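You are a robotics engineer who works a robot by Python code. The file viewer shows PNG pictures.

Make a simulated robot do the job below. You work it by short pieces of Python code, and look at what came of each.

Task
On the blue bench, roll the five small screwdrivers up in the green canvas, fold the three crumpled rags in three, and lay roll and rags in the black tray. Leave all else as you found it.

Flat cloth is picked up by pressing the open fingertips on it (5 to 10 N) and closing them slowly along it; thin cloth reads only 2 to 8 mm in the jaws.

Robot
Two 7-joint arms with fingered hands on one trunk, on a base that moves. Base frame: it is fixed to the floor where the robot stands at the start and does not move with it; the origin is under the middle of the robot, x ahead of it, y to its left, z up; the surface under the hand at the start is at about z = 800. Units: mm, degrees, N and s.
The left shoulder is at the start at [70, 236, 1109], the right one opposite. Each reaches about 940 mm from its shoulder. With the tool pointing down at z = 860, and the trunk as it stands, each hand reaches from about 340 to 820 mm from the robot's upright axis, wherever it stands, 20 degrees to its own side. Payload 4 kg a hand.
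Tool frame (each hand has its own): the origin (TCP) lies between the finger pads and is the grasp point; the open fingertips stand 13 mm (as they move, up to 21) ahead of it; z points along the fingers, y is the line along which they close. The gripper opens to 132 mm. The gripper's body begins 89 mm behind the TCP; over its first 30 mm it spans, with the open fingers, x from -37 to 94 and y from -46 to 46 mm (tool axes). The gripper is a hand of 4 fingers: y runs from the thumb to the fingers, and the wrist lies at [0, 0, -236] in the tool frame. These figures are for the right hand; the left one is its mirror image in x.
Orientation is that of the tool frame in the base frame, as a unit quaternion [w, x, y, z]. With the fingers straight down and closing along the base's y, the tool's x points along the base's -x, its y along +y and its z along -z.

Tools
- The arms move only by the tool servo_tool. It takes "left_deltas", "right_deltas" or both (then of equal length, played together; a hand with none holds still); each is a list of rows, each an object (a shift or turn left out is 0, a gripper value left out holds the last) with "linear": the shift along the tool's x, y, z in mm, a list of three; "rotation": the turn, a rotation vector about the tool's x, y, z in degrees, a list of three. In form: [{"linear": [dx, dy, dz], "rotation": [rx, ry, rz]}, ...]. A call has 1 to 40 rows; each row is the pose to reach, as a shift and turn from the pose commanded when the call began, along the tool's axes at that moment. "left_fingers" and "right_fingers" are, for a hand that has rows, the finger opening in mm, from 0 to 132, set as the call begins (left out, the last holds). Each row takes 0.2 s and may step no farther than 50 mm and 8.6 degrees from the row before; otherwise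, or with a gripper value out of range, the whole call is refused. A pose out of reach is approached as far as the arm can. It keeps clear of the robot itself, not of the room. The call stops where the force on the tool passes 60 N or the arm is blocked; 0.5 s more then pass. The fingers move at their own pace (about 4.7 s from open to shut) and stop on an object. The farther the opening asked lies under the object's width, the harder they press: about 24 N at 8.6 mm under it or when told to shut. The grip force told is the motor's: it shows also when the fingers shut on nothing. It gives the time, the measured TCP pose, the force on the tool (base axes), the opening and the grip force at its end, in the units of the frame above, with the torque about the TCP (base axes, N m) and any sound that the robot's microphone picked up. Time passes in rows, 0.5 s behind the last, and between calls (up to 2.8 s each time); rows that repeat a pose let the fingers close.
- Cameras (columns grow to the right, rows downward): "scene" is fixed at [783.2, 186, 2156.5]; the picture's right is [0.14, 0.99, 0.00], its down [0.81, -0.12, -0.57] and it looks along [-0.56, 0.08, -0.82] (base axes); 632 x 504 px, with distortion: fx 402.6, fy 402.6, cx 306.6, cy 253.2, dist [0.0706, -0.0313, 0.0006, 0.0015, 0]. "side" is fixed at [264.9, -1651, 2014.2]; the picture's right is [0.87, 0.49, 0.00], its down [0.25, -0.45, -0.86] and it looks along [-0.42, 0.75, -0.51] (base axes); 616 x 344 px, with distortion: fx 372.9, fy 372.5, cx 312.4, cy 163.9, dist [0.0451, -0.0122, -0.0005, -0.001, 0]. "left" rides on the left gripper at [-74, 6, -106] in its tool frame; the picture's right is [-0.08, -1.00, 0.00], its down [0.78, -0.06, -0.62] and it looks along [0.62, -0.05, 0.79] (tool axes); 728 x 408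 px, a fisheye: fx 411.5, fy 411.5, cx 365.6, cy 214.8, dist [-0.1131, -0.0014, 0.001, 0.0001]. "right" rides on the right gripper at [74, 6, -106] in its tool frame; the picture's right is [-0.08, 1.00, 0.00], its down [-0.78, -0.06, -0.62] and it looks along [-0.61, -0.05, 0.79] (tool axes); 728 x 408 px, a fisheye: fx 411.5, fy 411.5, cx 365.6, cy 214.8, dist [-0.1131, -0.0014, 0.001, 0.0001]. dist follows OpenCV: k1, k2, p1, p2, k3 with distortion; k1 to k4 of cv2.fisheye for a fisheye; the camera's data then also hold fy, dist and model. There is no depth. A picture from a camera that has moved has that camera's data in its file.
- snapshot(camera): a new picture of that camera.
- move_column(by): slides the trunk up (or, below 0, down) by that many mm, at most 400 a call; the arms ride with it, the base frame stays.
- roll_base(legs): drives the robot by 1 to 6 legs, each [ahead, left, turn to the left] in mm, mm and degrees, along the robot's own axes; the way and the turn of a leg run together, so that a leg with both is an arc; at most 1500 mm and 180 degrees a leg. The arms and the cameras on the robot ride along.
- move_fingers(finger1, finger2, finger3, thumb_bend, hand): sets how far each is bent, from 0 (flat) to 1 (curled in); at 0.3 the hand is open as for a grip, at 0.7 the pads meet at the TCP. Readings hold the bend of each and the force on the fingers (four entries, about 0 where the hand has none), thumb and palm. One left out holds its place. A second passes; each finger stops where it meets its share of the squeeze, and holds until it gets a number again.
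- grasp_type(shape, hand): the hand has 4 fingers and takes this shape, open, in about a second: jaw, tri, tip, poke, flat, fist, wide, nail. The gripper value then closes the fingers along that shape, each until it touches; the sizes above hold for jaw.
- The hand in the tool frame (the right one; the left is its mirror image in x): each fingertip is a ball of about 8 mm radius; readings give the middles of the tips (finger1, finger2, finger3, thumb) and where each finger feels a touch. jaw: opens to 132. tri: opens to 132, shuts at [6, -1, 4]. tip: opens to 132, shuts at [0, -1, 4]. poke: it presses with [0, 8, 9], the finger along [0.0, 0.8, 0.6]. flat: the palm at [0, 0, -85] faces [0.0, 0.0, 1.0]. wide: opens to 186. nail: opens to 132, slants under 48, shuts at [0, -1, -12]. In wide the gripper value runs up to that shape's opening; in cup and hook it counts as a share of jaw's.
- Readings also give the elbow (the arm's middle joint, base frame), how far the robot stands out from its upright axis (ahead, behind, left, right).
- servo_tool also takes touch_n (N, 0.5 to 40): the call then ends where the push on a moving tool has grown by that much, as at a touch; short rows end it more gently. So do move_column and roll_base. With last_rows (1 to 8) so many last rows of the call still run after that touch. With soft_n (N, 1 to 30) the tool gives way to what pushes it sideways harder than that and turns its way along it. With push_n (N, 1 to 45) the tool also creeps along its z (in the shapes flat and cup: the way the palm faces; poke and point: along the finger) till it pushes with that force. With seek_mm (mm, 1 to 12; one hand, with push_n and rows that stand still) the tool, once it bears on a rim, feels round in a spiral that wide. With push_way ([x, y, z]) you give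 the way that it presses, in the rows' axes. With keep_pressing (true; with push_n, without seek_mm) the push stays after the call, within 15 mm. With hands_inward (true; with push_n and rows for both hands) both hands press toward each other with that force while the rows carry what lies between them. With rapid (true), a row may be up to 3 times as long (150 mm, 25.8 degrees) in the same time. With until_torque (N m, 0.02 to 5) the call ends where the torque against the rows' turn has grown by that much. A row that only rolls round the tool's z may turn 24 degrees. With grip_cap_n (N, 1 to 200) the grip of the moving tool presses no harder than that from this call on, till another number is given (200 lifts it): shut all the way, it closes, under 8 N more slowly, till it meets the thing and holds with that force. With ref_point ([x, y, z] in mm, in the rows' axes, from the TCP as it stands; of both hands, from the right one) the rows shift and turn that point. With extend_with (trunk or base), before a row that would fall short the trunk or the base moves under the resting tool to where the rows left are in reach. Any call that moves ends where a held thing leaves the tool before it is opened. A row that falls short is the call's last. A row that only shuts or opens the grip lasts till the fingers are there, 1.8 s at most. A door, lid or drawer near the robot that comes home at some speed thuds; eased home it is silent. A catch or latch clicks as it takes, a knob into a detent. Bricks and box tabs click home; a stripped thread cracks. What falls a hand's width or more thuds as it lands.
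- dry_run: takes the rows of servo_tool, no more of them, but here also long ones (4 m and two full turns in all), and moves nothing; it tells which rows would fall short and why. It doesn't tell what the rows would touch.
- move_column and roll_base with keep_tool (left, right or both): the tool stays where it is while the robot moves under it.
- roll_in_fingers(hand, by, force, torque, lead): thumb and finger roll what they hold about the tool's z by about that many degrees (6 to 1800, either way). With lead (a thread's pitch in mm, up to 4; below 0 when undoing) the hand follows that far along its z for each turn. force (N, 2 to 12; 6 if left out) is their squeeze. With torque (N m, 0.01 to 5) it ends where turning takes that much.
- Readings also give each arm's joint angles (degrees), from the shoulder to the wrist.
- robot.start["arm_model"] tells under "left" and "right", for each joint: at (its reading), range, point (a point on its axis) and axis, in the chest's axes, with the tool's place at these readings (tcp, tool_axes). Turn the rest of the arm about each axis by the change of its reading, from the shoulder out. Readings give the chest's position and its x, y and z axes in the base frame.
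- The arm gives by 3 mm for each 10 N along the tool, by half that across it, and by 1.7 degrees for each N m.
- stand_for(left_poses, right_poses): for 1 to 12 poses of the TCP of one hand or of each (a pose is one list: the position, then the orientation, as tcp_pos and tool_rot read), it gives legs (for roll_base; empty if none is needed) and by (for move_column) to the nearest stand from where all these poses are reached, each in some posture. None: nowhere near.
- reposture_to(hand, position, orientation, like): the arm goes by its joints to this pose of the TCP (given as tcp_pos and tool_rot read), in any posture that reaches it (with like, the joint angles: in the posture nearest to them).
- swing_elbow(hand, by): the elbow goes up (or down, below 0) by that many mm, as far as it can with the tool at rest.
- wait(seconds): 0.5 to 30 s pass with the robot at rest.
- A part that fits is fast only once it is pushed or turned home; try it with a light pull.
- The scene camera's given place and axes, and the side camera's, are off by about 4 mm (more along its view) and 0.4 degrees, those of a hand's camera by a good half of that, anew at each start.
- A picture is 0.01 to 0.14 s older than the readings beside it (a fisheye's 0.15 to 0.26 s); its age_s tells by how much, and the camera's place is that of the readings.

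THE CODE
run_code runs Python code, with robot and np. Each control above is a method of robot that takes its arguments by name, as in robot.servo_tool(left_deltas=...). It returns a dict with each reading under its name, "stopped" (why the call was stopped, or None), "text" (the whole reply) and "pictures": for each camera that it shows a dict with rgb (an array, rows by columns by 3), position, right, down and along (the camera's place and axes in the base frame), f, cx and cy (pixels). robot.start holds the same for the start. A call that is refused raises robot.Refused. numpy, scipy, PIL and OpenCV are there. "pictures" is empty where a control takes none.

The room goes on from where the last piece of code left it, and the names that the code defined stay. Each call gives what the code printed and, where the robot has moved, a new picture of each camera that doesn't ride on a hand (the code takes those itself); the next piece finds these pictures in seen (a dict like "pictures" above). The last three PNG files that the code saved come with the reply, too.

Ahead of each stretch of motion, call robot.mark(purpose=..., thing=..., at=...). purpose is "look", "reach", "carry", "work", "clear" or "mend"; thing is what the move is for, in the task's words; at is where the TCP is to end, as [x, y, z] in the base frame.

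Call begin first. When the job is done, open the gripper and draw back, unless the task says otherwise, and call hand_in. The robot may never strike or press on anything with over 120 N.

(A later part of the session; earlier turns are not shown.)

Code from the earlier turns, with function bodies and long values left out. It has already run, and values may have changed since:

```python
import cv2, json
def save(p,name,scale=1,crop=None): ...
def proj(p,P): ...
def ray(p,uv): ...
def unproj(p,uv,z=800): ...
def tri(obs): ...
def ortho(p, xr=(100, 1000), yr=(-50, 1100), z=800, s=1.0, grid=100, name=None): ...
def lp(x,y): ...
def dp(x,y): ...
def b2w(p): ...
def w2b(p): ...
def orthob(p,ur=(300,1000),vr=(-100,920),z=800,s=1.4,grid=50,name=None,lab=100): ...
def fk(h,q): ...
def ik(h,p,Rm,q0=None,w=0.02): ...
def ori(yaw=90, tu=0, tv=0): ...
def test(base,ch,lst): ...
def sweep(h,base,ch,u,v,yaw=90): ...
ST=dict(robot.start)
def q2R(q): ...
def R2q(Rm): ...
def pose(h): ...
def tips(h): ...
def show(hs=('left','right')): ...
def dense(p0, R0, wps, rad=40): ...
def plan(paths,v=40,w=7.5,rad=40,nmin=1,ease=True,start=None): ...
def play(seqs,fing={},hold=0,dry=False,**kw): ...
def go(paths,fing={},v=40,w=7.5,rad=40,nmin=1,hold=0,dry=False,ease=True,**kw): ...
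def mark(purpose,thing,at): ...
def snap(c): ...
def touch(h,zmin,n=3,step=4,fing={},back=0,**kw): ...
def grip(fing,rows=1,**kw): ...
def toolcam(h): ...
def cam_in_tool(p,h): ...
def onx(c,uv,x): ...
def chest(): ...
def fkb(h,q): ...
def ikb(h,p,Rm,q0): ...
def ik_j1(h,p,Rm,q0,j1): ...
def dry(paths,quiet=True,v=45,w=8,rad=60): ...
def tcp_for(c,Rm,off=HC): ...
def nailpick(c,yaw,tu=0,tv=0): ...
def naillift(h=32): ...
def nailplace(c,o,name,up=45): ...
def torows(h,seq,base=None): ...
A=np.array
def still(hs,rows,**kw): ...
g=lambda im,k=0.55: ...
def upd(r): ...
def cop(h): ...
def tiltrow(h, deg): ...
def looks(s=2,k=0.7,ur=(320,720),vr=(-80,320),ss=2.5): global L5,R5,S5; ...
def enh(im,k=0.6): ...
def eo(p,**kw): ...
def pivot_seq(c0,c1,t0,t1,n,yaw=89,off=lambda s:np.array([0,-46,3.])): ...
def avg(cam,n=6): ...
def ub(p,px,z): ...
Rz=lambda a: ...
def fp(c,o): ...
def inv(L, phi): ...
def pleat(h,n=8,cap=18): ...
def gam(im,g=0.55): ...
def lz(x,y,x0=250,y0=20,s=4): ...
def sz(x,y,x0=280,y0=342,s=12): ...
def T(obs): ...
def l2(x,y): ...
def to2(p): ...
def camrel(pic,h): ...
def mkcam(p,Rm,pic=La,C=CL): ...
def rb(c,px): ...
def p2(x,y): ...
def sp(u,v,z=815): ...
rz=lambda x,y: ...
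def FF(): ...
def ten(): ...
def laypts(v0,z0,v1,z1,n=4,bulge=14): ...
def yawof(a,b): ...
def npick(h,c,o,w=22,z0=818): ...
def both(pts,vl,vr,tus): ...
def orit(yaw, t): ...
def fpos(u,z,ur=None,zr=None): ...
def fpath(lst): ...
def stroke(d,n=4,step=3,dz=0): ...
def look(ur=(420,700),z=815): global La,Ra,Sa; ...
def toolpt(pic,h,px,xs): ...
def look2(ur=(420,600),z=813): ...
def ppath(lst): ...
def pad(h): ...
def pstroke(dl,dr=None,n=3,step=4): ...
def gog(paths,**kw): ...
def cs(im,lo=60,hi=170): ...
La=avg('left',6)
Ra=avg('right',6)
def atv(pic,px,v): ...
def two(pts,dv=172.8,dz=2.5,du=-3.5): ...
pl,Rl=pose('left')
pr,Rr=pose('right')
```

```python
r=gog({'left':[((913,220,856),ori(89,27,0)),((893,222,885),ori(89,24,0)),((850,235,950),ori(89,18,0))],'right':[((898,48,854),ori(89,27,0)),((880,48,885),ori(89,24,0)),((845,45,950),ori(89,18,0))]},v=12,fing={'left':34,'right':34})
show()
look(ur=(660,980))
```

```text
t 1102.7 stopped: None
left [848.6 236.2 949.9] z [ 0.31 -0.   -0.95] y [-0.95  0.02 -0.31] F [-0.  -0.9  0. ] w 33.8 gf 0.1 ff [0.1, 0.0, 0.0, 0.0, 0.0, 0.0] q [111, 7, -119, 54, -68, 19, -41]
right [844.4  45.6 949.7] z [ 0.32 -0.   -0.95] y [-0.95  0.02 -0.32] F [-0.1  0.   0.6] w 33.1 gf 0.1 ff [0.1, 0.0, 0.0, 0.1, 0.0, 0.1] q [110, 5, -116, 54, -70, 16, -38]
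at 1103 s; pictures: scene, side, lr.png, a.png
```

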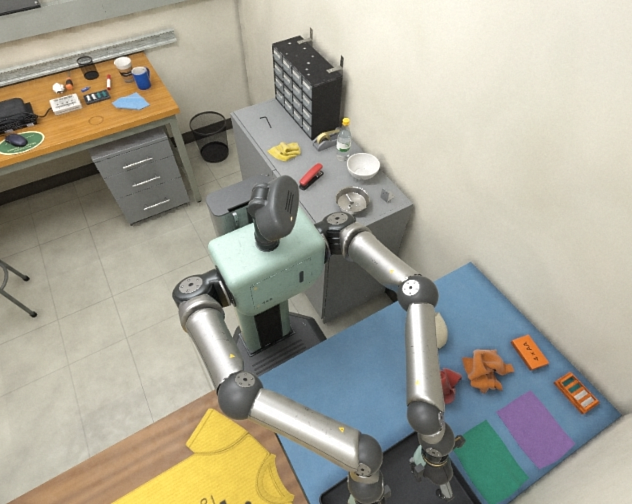

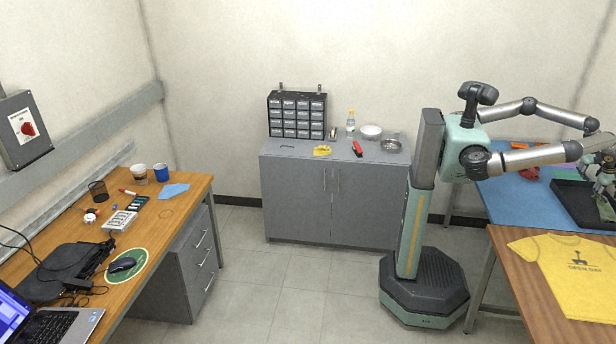

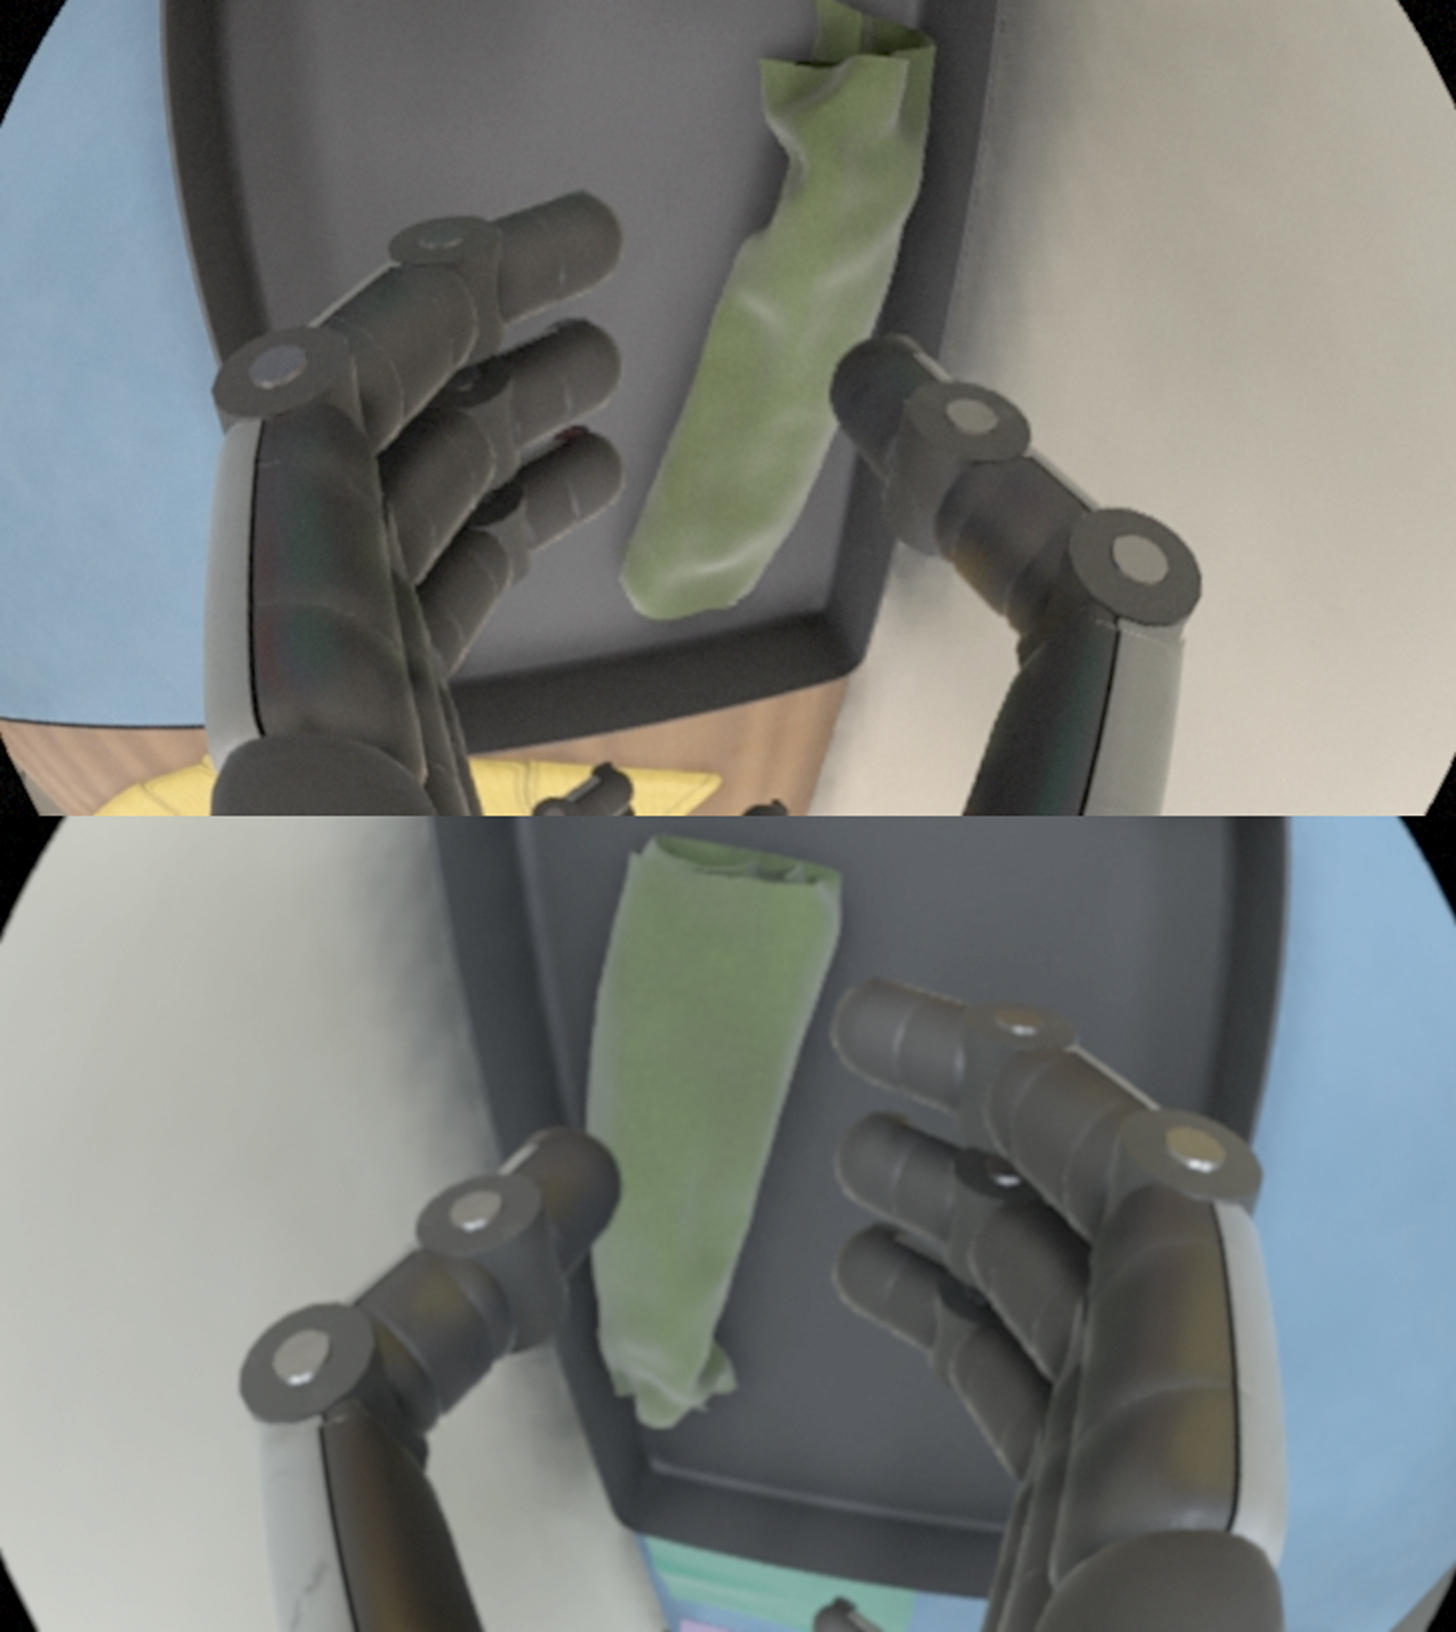

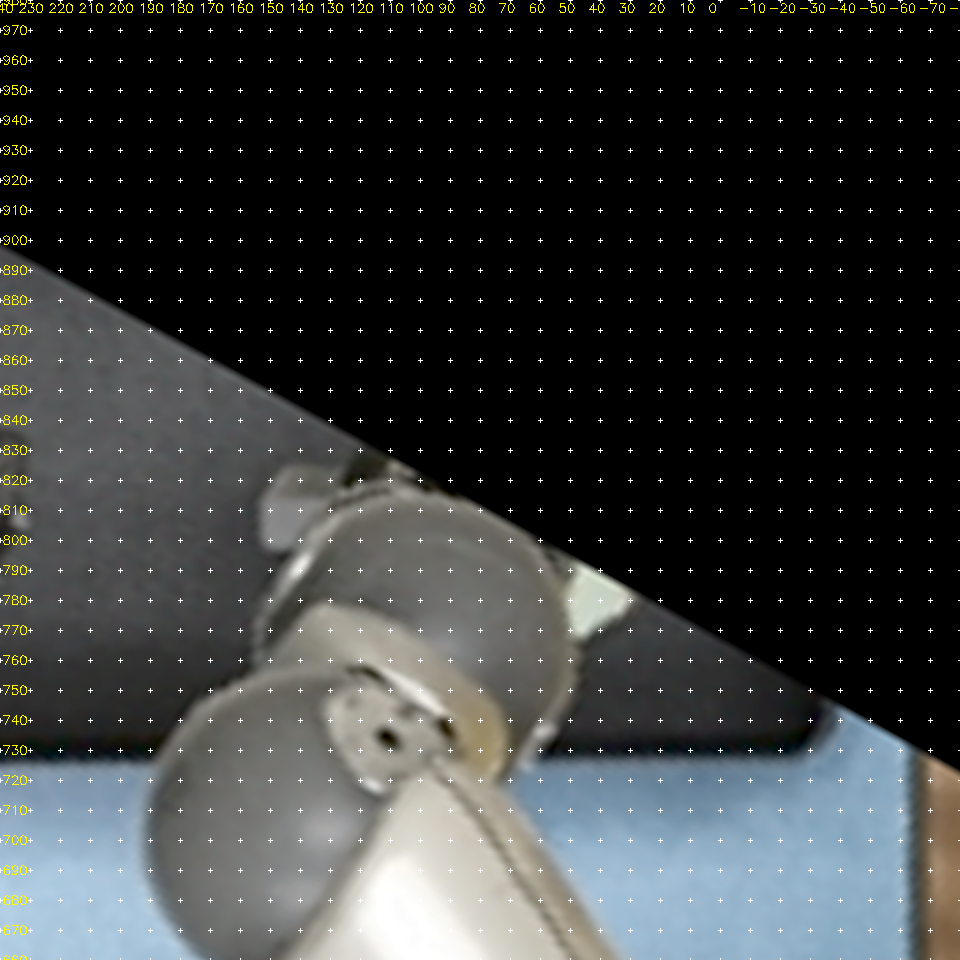

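```python
a=eo(La,ur=(720,1000),vr=(-40,360),z=815,s=2,grid=20); b=eo(Ra,ur=(720,1000),vr=(-40,360),z=815,s=2,grid=20)
save(np.vstack([gam(a,0.7),gam(b,0.7)]),'a.png')
Lroll,Rroll=La,Ra
mark('reach','red rag',(655,520,960))
r=gog({'left':[((770,330,985),ori(90,10,5)),((655,520,975),ori(90,0,14))],'right':[((740,40,985),ori(90,8,0)),((600,60,990),ori(90,0,0))]},v=40,fing={'left':110,'right':40})
show()
snap('left');La=avg('left',4);Sa=avg('scene',6)
save(gam(La['rgb'],0.7),'l.png',2)
save(gam(eo(Sa,ur=(370,790),vr=(340,760),z=825,s=3,grid=20),0.8),'b.png')
```

```text
t 1106.1 stopped: None
left [655.3 519.9 974.7] z [ 0.01  0.24 -0.97] y [-1.   -0.   -0.01] F [-0.4 -1.2  0. ] w 110.6 gf 0.0 ff [0.0, 0.0, 0.0, 0.0, 0.1, 0.0] q [134, 37, -138, 92, -81, 22, -48]
right [600.7  60.8 990.6] z [-0.01 -0.   -1.  ] y [-1.   -0.    0.01] F [ 0.6 -0.1  0.2] w 38.8 gf 0.1 ff [0.0, 0.0, 0.0, 0.0, 0.0, 0.1] q [130, 17, -117, 102, -69, 35, -8]
at 1106 s; pictures: scene, side, a.png, l.png, b.png
```

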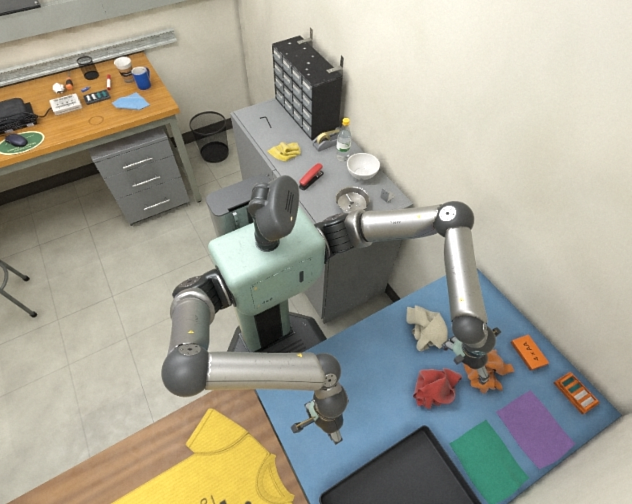

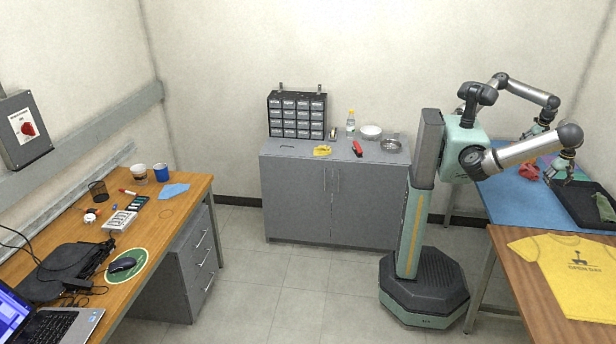

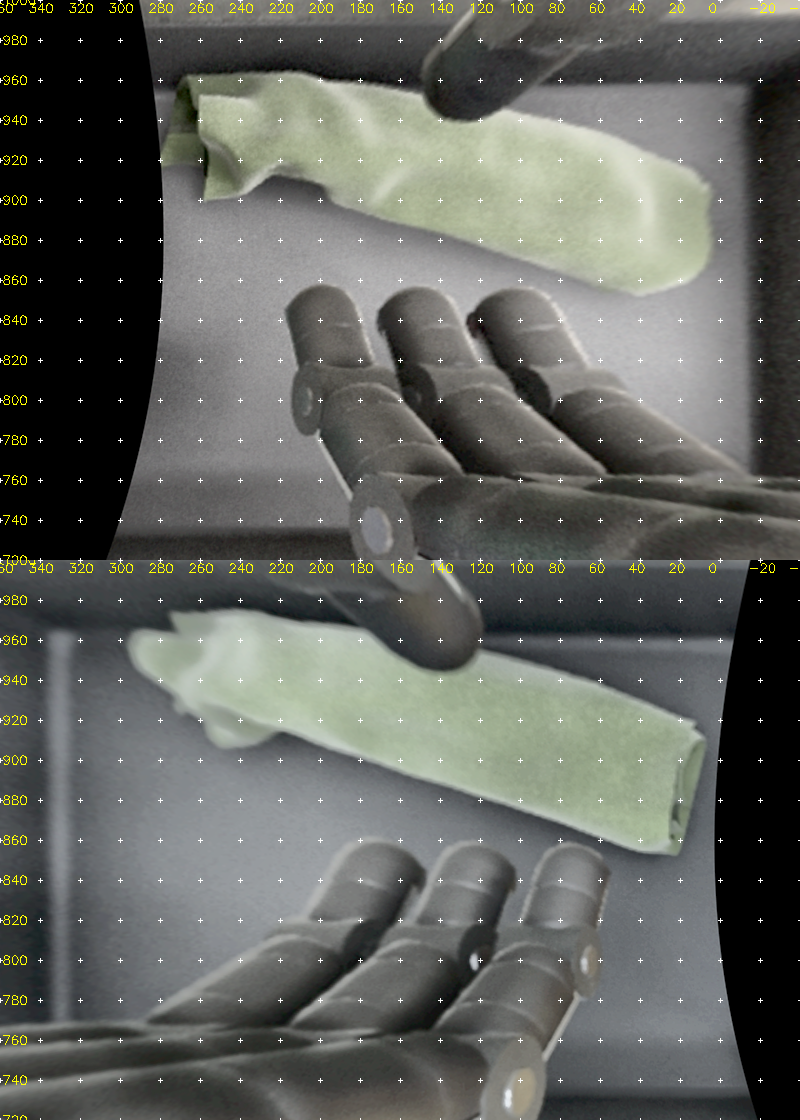

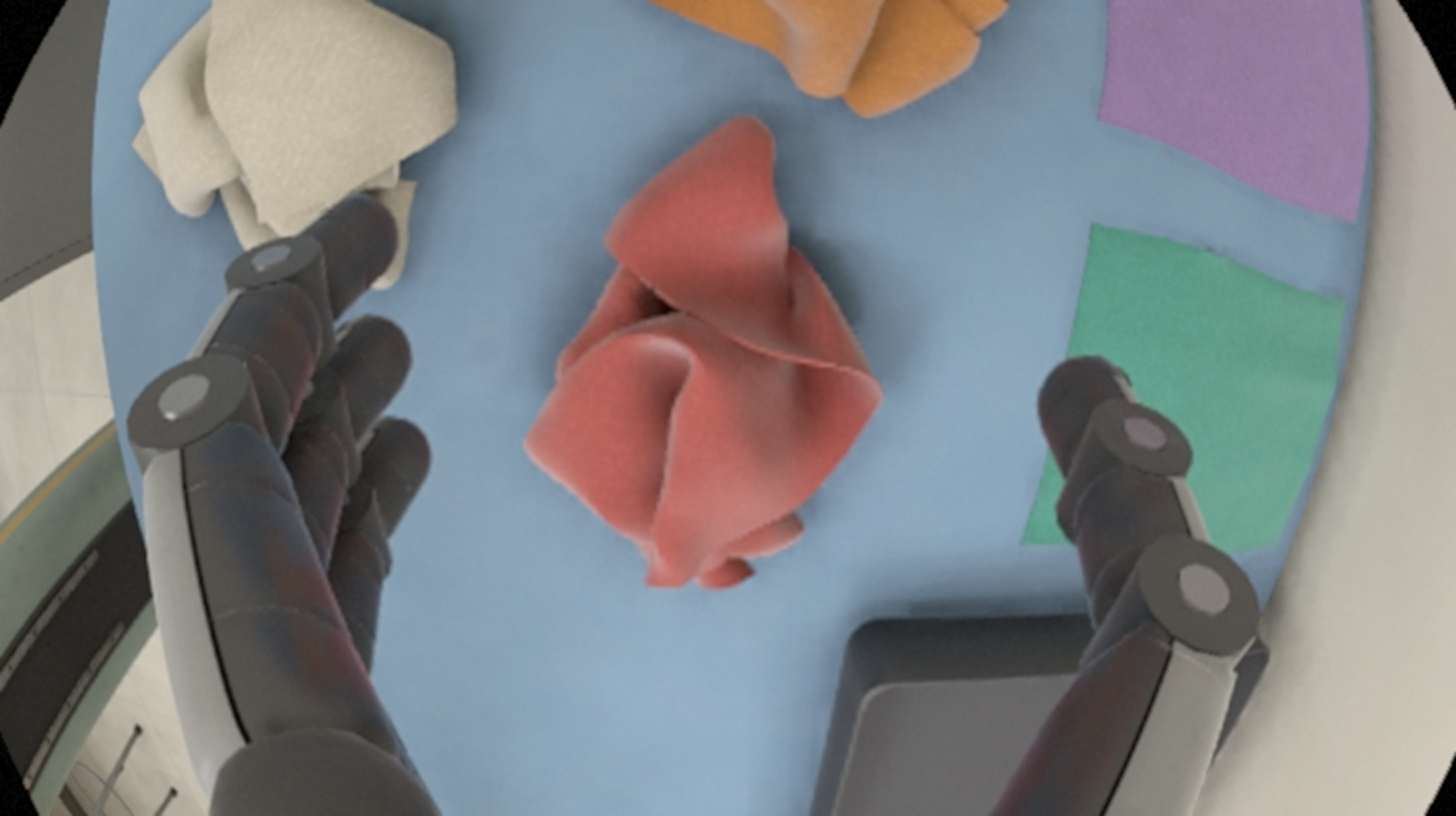

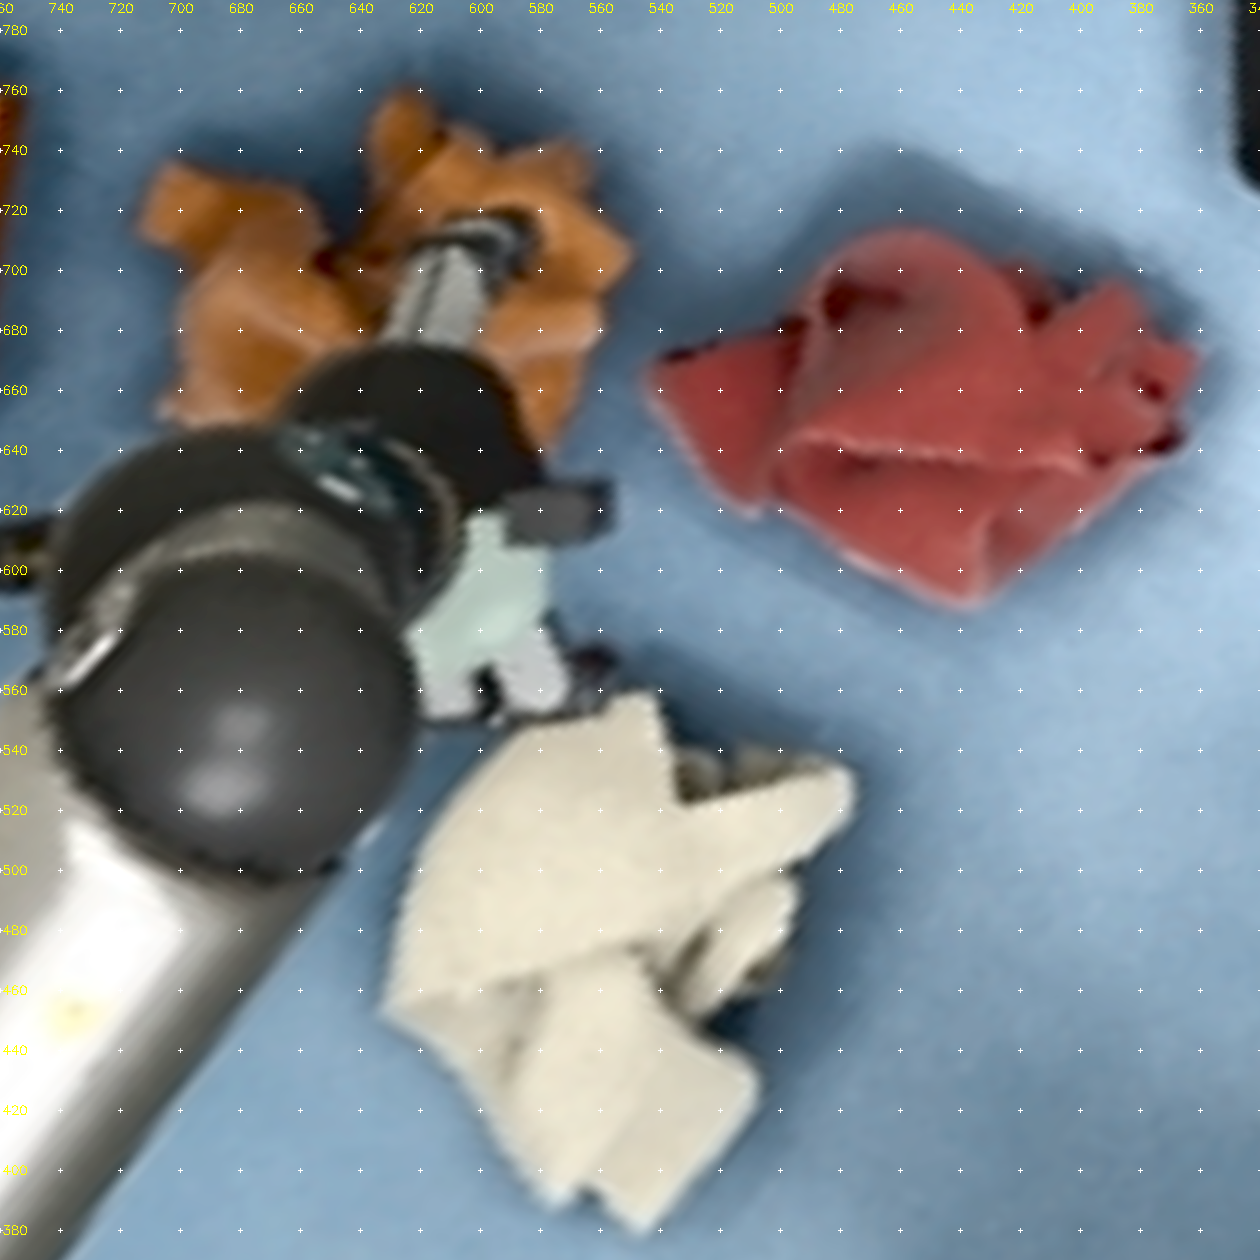

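```python
La=avg('left',8)
def zoom(pic,x0,x1,y0,y1,s=5,g=0.8,sharp=1.0,step=20):
    im=cv2.resize(pic['rgb'][y0:y1,x0:x1],None,fx=s,fy=s,interpolation=cv2.INTER_CUBIC).astype(np.float32)
    im=im+sharp*(im-cv2.GaussianBlur(im,(0,0),s*1.5)); im=gam(np.clip(im,0,255).astype(np.uint8),g).copy()
    for x in range((x0//step+1)*step,x1,step):
        X=int((x-x0+0.5)*s); cv2.line(im,(X,0),(X,8),(255,255,0),1); cv2.putText(im,str(x),(X-14,22),cv2.FONT_HERSHEY_SIMPLEX,0.45,(255,255,0),1)
    for y in range((y0//step+1)*step,y1,step):
        Y=int((y-y0+0.5)*s); cv2.line(im,(0,Y),(8,Y),(255,255,0),1); cv2.putText(im,str(y),(10,Y+5),cv2.FONT_HERSHEY_SIMPLEX,0.45,(255,255,0),1)
    return im
save(zoom(La,245,460,45,310,s=5),'a.png')
Sa=avg('scene',10)
save(zoom(Sa,405,470,360,416,s=16,step=10,sharp=0.6),'b.png')
```

```text
at 1106 s; pictures: a.png, b.png
```

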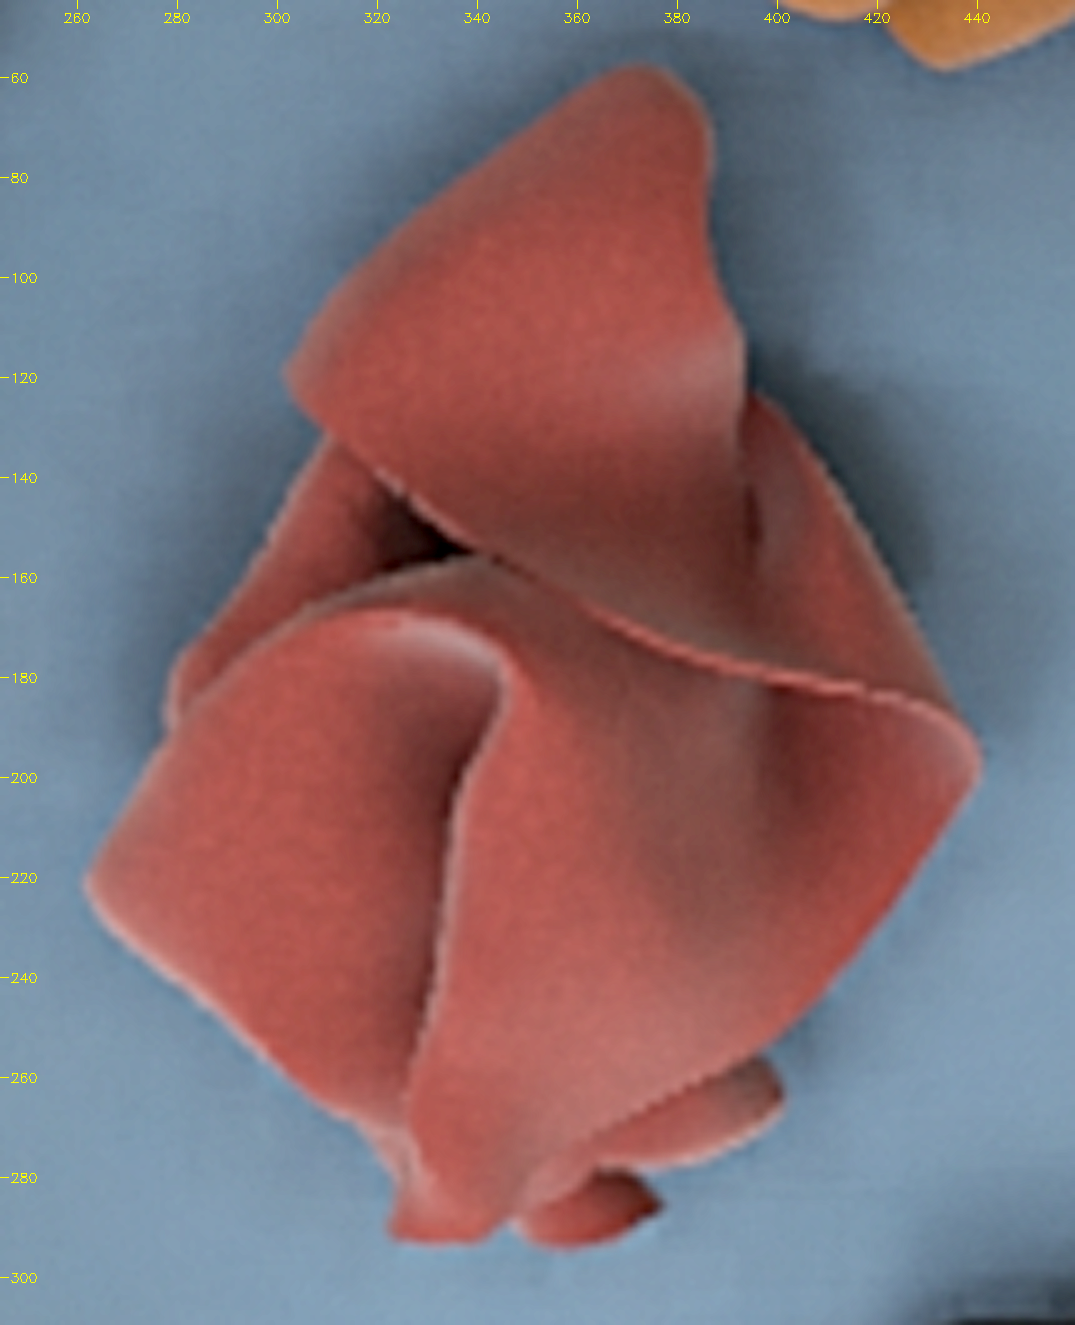

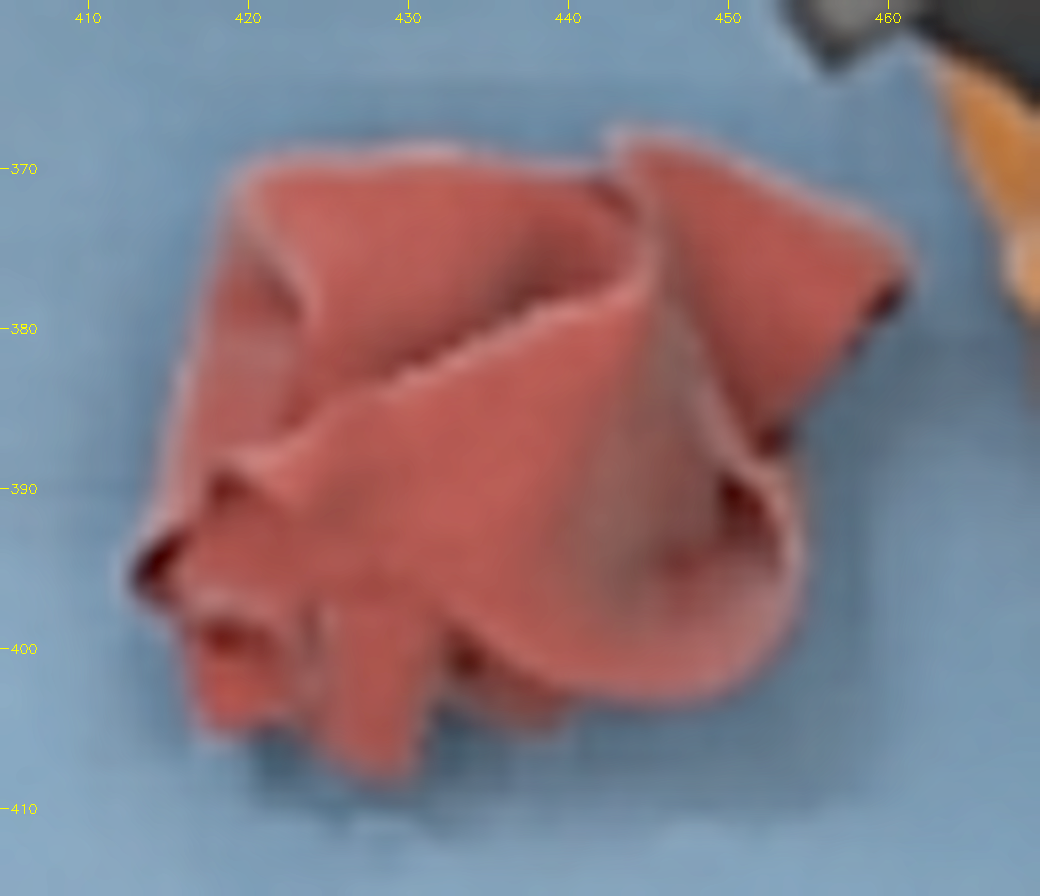

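```python
print(T([(La,(441,197)),(Sa,(446,403))]))
print(T([(La,(302,119)),(Sa,(442.5,367.5))]))
print(T([(La,(262,221)),(Sa,(418.5,370))]))
print(T([(La,(375,58)),(Sa,(461.5,376))]))
print(T([(La,(401,262)),(Sa,(429.5,408))]))
print(T([(La,(377,286)),(Sa,(419,405))]))
print(T([(La,(346,178)),(Sa,(444.5,378))]))
for q in ((400,181),(425,185),(441,197),(425,225),(400,250)):
    print(q,[tuple(np.round(proj(Sa,b2w(ub(La,q,z))),1)) for z in (820,835,850,865)], ub(La,q,845))
Da=avg('side',8)
save(zoom(Da,505,555,150,190,s=20,step=10,sharp=0.5),'b.png')
print([np.round(proj(Da,b2w(ub(La,(441,197),z))),1) for z in (820,835,850,865)])
```

```text
(array([715.1, 453.2, 809. ]), ([array([-9.3,  2.4]), array([2.2, 1.5])],))
(array([616.4, 510.9, 821.2]), ([array([-0.1,  0. ]), array([0., 0.])],))
(array([587.1, 434.2, 825.1]), ([array([-2. , -0.1]), array([0.3, 0.5])],))
(array([664.6, 555.9, 801. ]), ([array([ 1.5, -0.3]), array([-0.3, -0.2])],))
(array([696.7, 395.5, 807.2]), ([array([-1.9,  0.3]), array([0.4, 0.4])],))
(array([676.4, 371.7, 809.6]), ([array([-4.9,  0.6]), array([1. , 1.1])],))
(array([649.3, 480.2, 850.4]), ([array([ 0.4, -0. ]), array([-0. , -0.1])],))
(400, 181) [(np.float64(447.4), np.float64(393.1)), (np.float64(449.6), np.float64(390.3)), (np.float64(451.7), np.float64(387.5)), (np.float64(454.0), np.float64(384.6))] [684.  478.7 845. ]
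(425, 185) [(np.float64(451.0), np.float64(398.6)), (np.float64(453.0), np.float64(395.5)), (np.float64(455.0), np.float64(392.4)), (np.float64(457.1), np.float64(389.3))] [700.8 477.2 845. ]
(441, 197) [(np.float64(451.8), np.float64(403.7)), (np.float64(453.8), np.float64(400.4)), (np.float64(455.8), np.float64(397.0)), (np.float64(457.8), np.float64(393.6))] [712.9 469.6 845. ]
(425, 225) [(np.float64(444.1), np.float64(404.8)), (np.float64(446.4), np.float64(401.4)), (np.float64(448.8), np.float64(398.0)), (np.float64(451.2), np.float64(394.6))] [704.8 448.3 845. ]
(400, 250) [(np.float64(435.0), np.float64(403.6)), (np.float64(437.8), np.float64(400.3)), (np.float64(440.6), np.float64(396.9)), (np.float64(443.5), np.float64(393.5))] [689.8 427.9 845. ]
[array([540.5, 170.8]), array([540.2, 168.1]), array([540. , 165.4]), array([539.7, 162.7])]
at 1106 s; pictures: b.png
```

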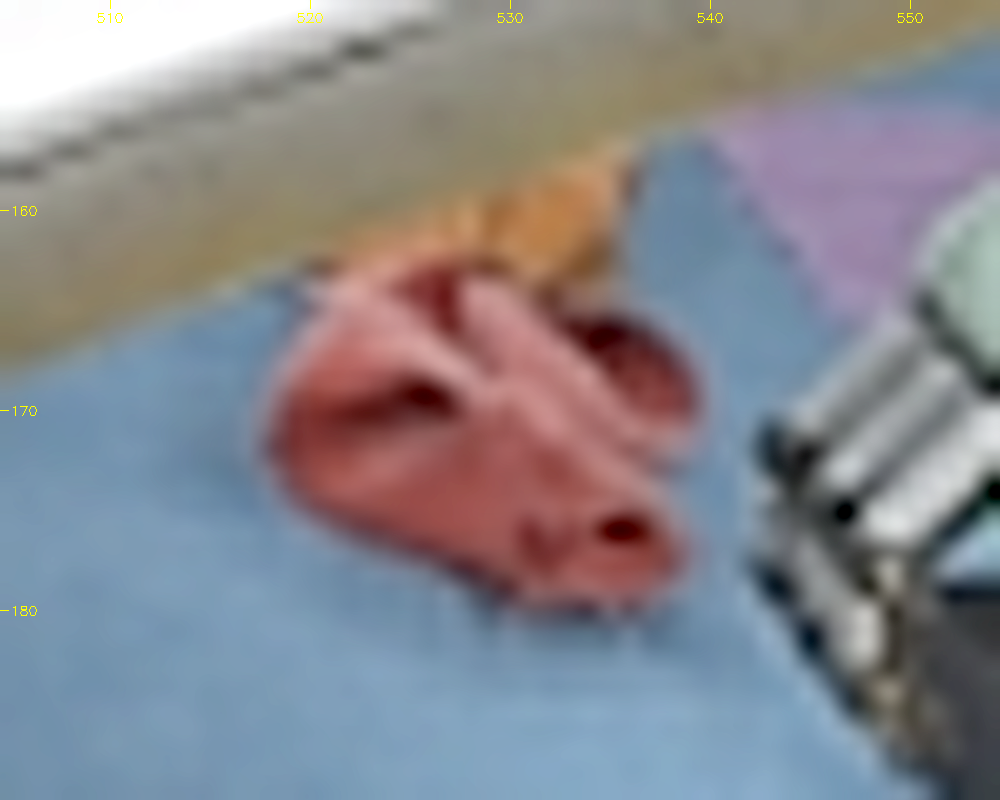

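```python
mark('reach','red rag',(705,473,830))
upd(robot.grasp_type(shape='tip',hand='left'))
oP=orit(135,12)
r=gog({'left':[((700,480,905),orit(128,10)),((704,474,865),oP),((704,474,833),oP)]},fing={'left':40},v=14,w=6,hold=1)
show(['left'])
snap('left');La=avg('left',3);save(gam(La['rgb'],0.7),'l.png',2)
```

```text
t 1110.2 stopped: None
left [702.8 474.4 832.5] z [-0.15 -0.14 -0.98] y [-0.7  -0.68  0.21] F [-0.2 -0.5 -0.8] w 41.8 gf 0.1 ff [0.0, 0.0, 0.0, 0.0, 0.0, 0.0] q [106, 34, -128, 63, -74, 36, -19]
at 1110 s; pictures: scene, side, l.png
```

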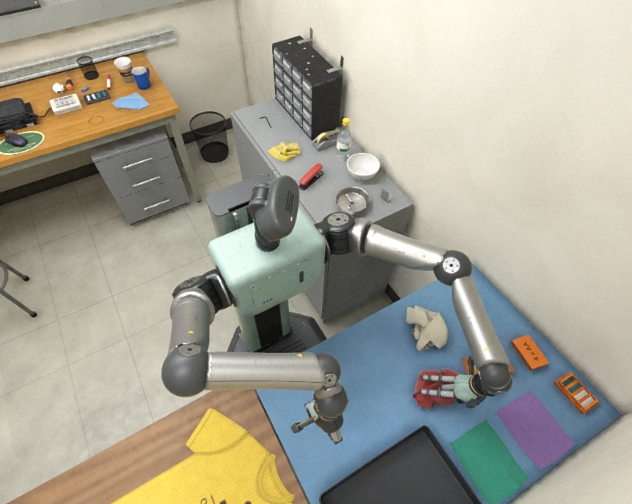

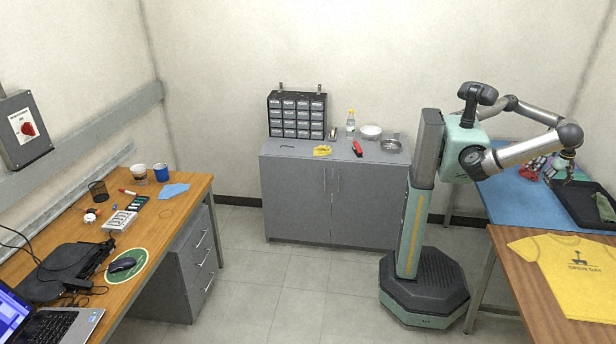

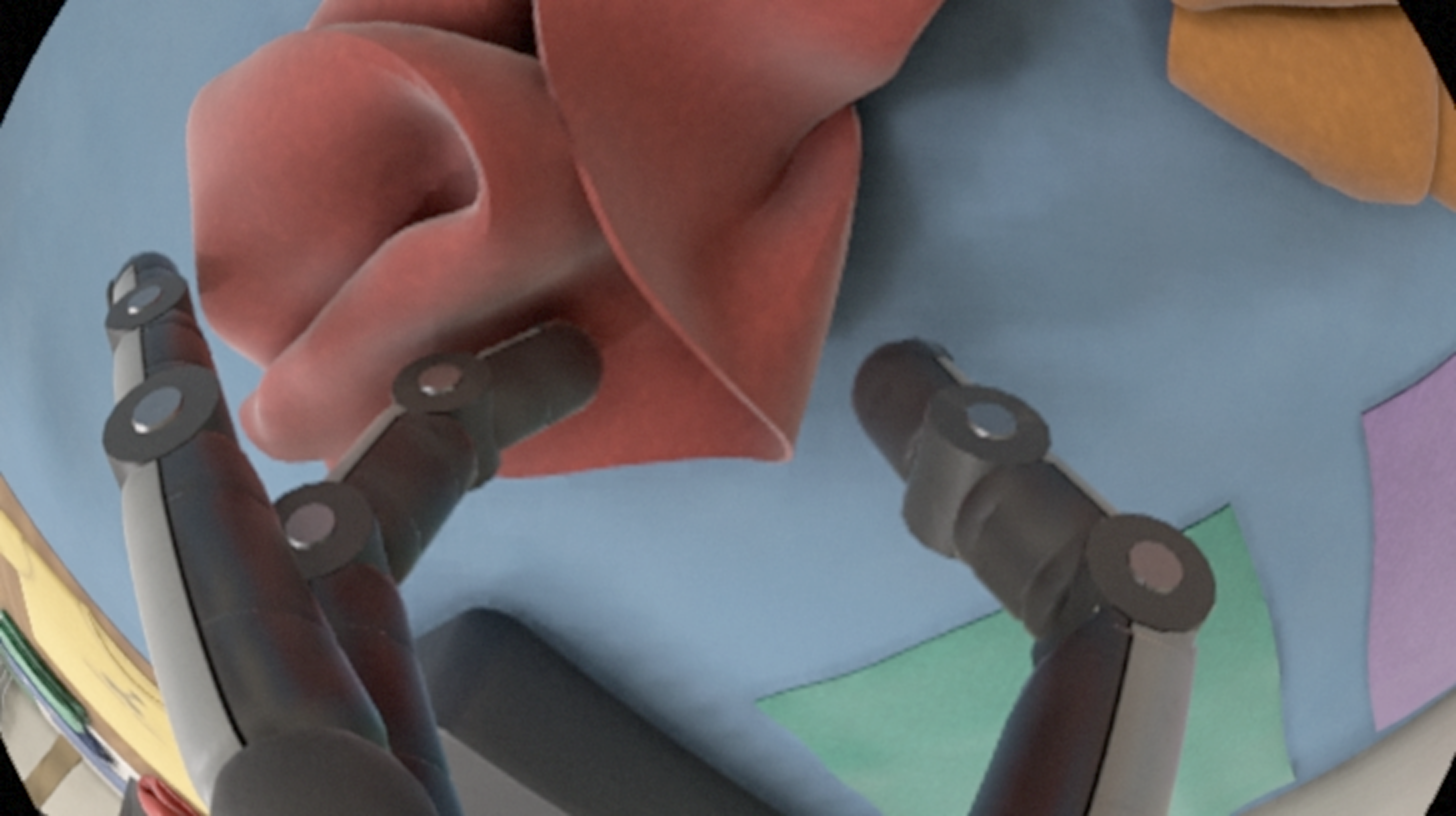

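```python
p,Rm=pose('left')
r=gog({'left':[(p+Rm@A([-6,0,3]),Rm)]},v=5)
grip({'left':0},rows=2,grip_cap_n=24)
show(['left'])
mark('carry','red rag',(600,230,1150))
r=gog({'left':[((695,470,900),oP),((675,440,980),orit(120,6))]},v=25)
show(['left'])
snap('left');La=avg('left',2);save(gam(La['rgb'],0.7),'l.png',2)
```

```text
t 1114.5 stopped: None
left [698.  477.7 829.7] z [-0.15 -0.14 -0.98] y [-0.7  -0.68  0.21] F [-1.  -0.7 -1.8] w 0.0 gf 24.0 ff [0.0, 0.1, 0.0, 0.1, 0.1, 0.0] q [106, 35, -128, 64, -74, 35, -19]
t 1116.6 stopped: None
left [675.  440.7 980.4] z [-0.09 -0.06 -0.99] y [-0.86 -0.5   0.11] F [-0.3 -0.7 -0.9] w 0.0 gf 24.2 ff [0.0, 0.1, 0.0, 0.1, 0.1, 0.0] q [130, 33, -135, 81, -77, 41, -22]
at 1117 s; pictures: scene, side, l.png
```

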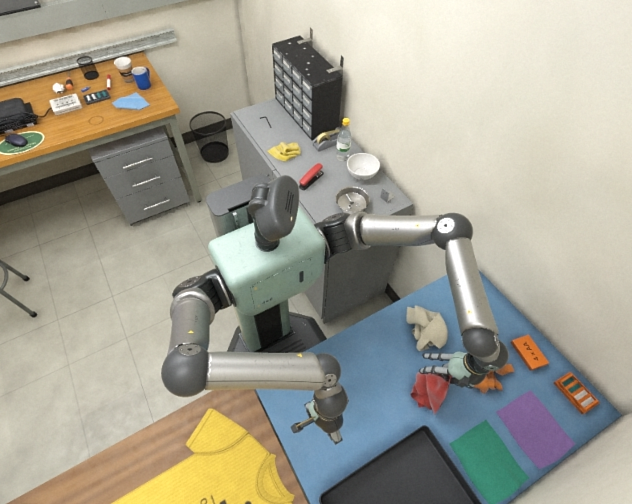

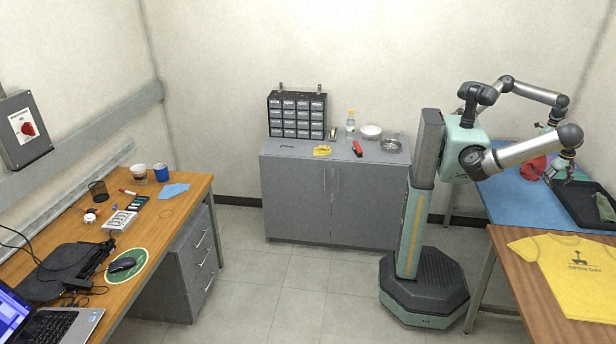

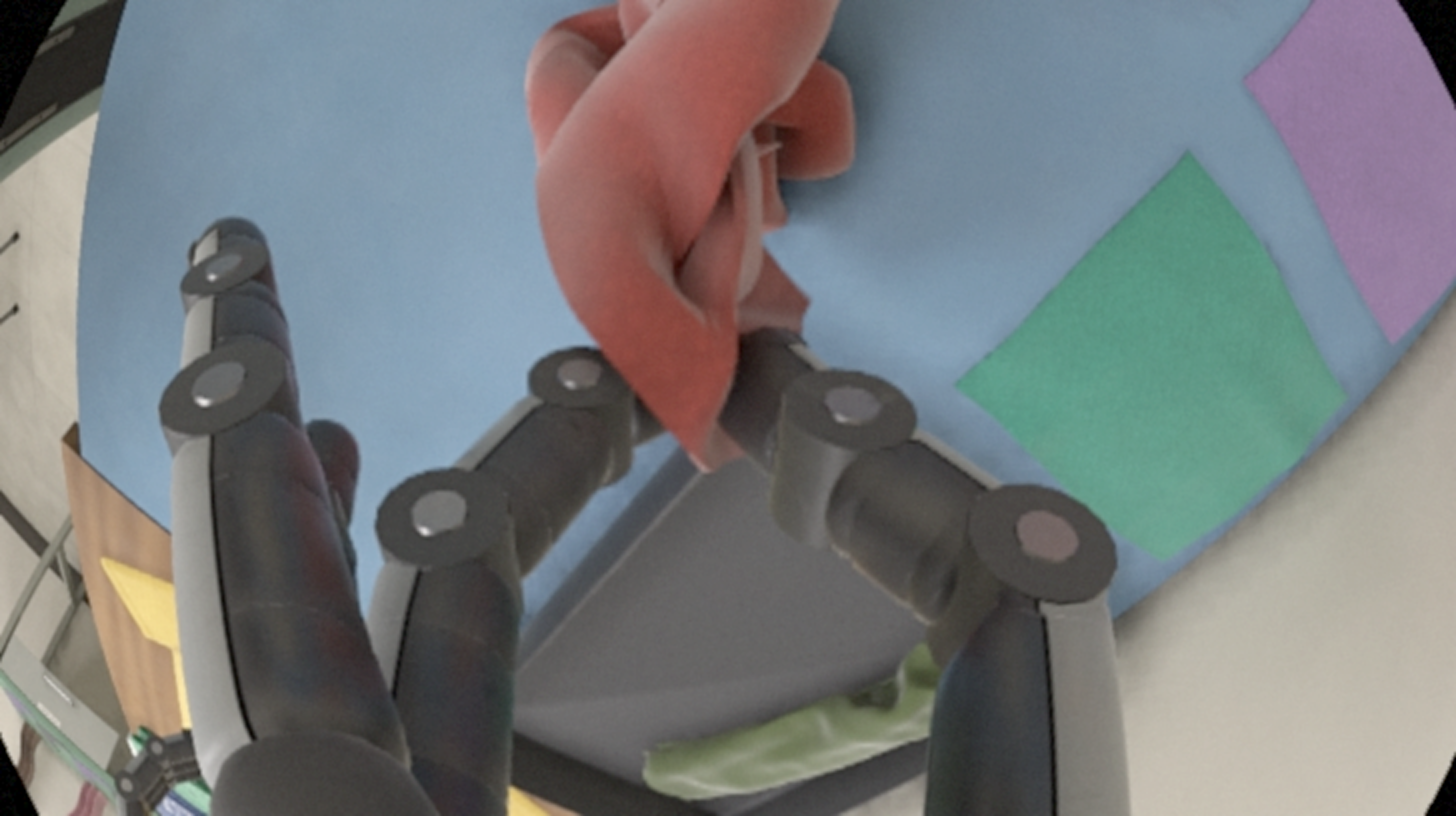

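```python
upd(robot.grasp_type(shape='tip',hand='right'))
P={'left':[((660,380,1080),ori(105,4,-10)),((630,270,1170),ori(90,8,-30))],'right':[((610,50,980),ori(90,0,25)),((620,70,950),ori(90,0,52))]}
print(dry(P))
r=gog(P,v=28,w=6,fing={'right':60},hold=3)
show()
def look3(n=3):
    global La,Ra,Sa,Da
    snap('left');La=avg('left',n);Ra=avg('right',n);Sa=avg('scene',n+1);Da=avg('side',n+1)
    save(np.vstack([gam(La['rgb'],0.7),gam(Ra['rgb'],0.7)]),'lr.png',2)
look3()
save(np.hstack([zoom(Sa,330,470,320,460,s=6),zoom(Da,480,600,80,220,s=6)]),'a.png')
```

```text
(7, 'every row is in reach')
t 1124.6 stopped: None
left [ 628.5  269.  1168.9] z [ 0.14 -0.49 -0.86] y [-0.99 -0.07 -0.12] F [ 0.7 -0.9 -2. ] w 0.0 gf 24.2 ff [0.0, 0.0, 0.0, 0.0, 0.1, 0.0] q [142, 45, -112, 100, -64, 46, -18]
right [619.5  69.7 950.5] z [ 0.    0.79 -0.62] y [-1.  0. -0.] F [-1.1 -1.8  1.7] w 60.0 gf 0.1 ff [0.0, 0.0, 0.0, 0.0, 0.1, 0.0] q [106, 54, -112, 110, -30, 30, -18]
at 1126 s; pictures: scene, side, lr.png, a.png
```

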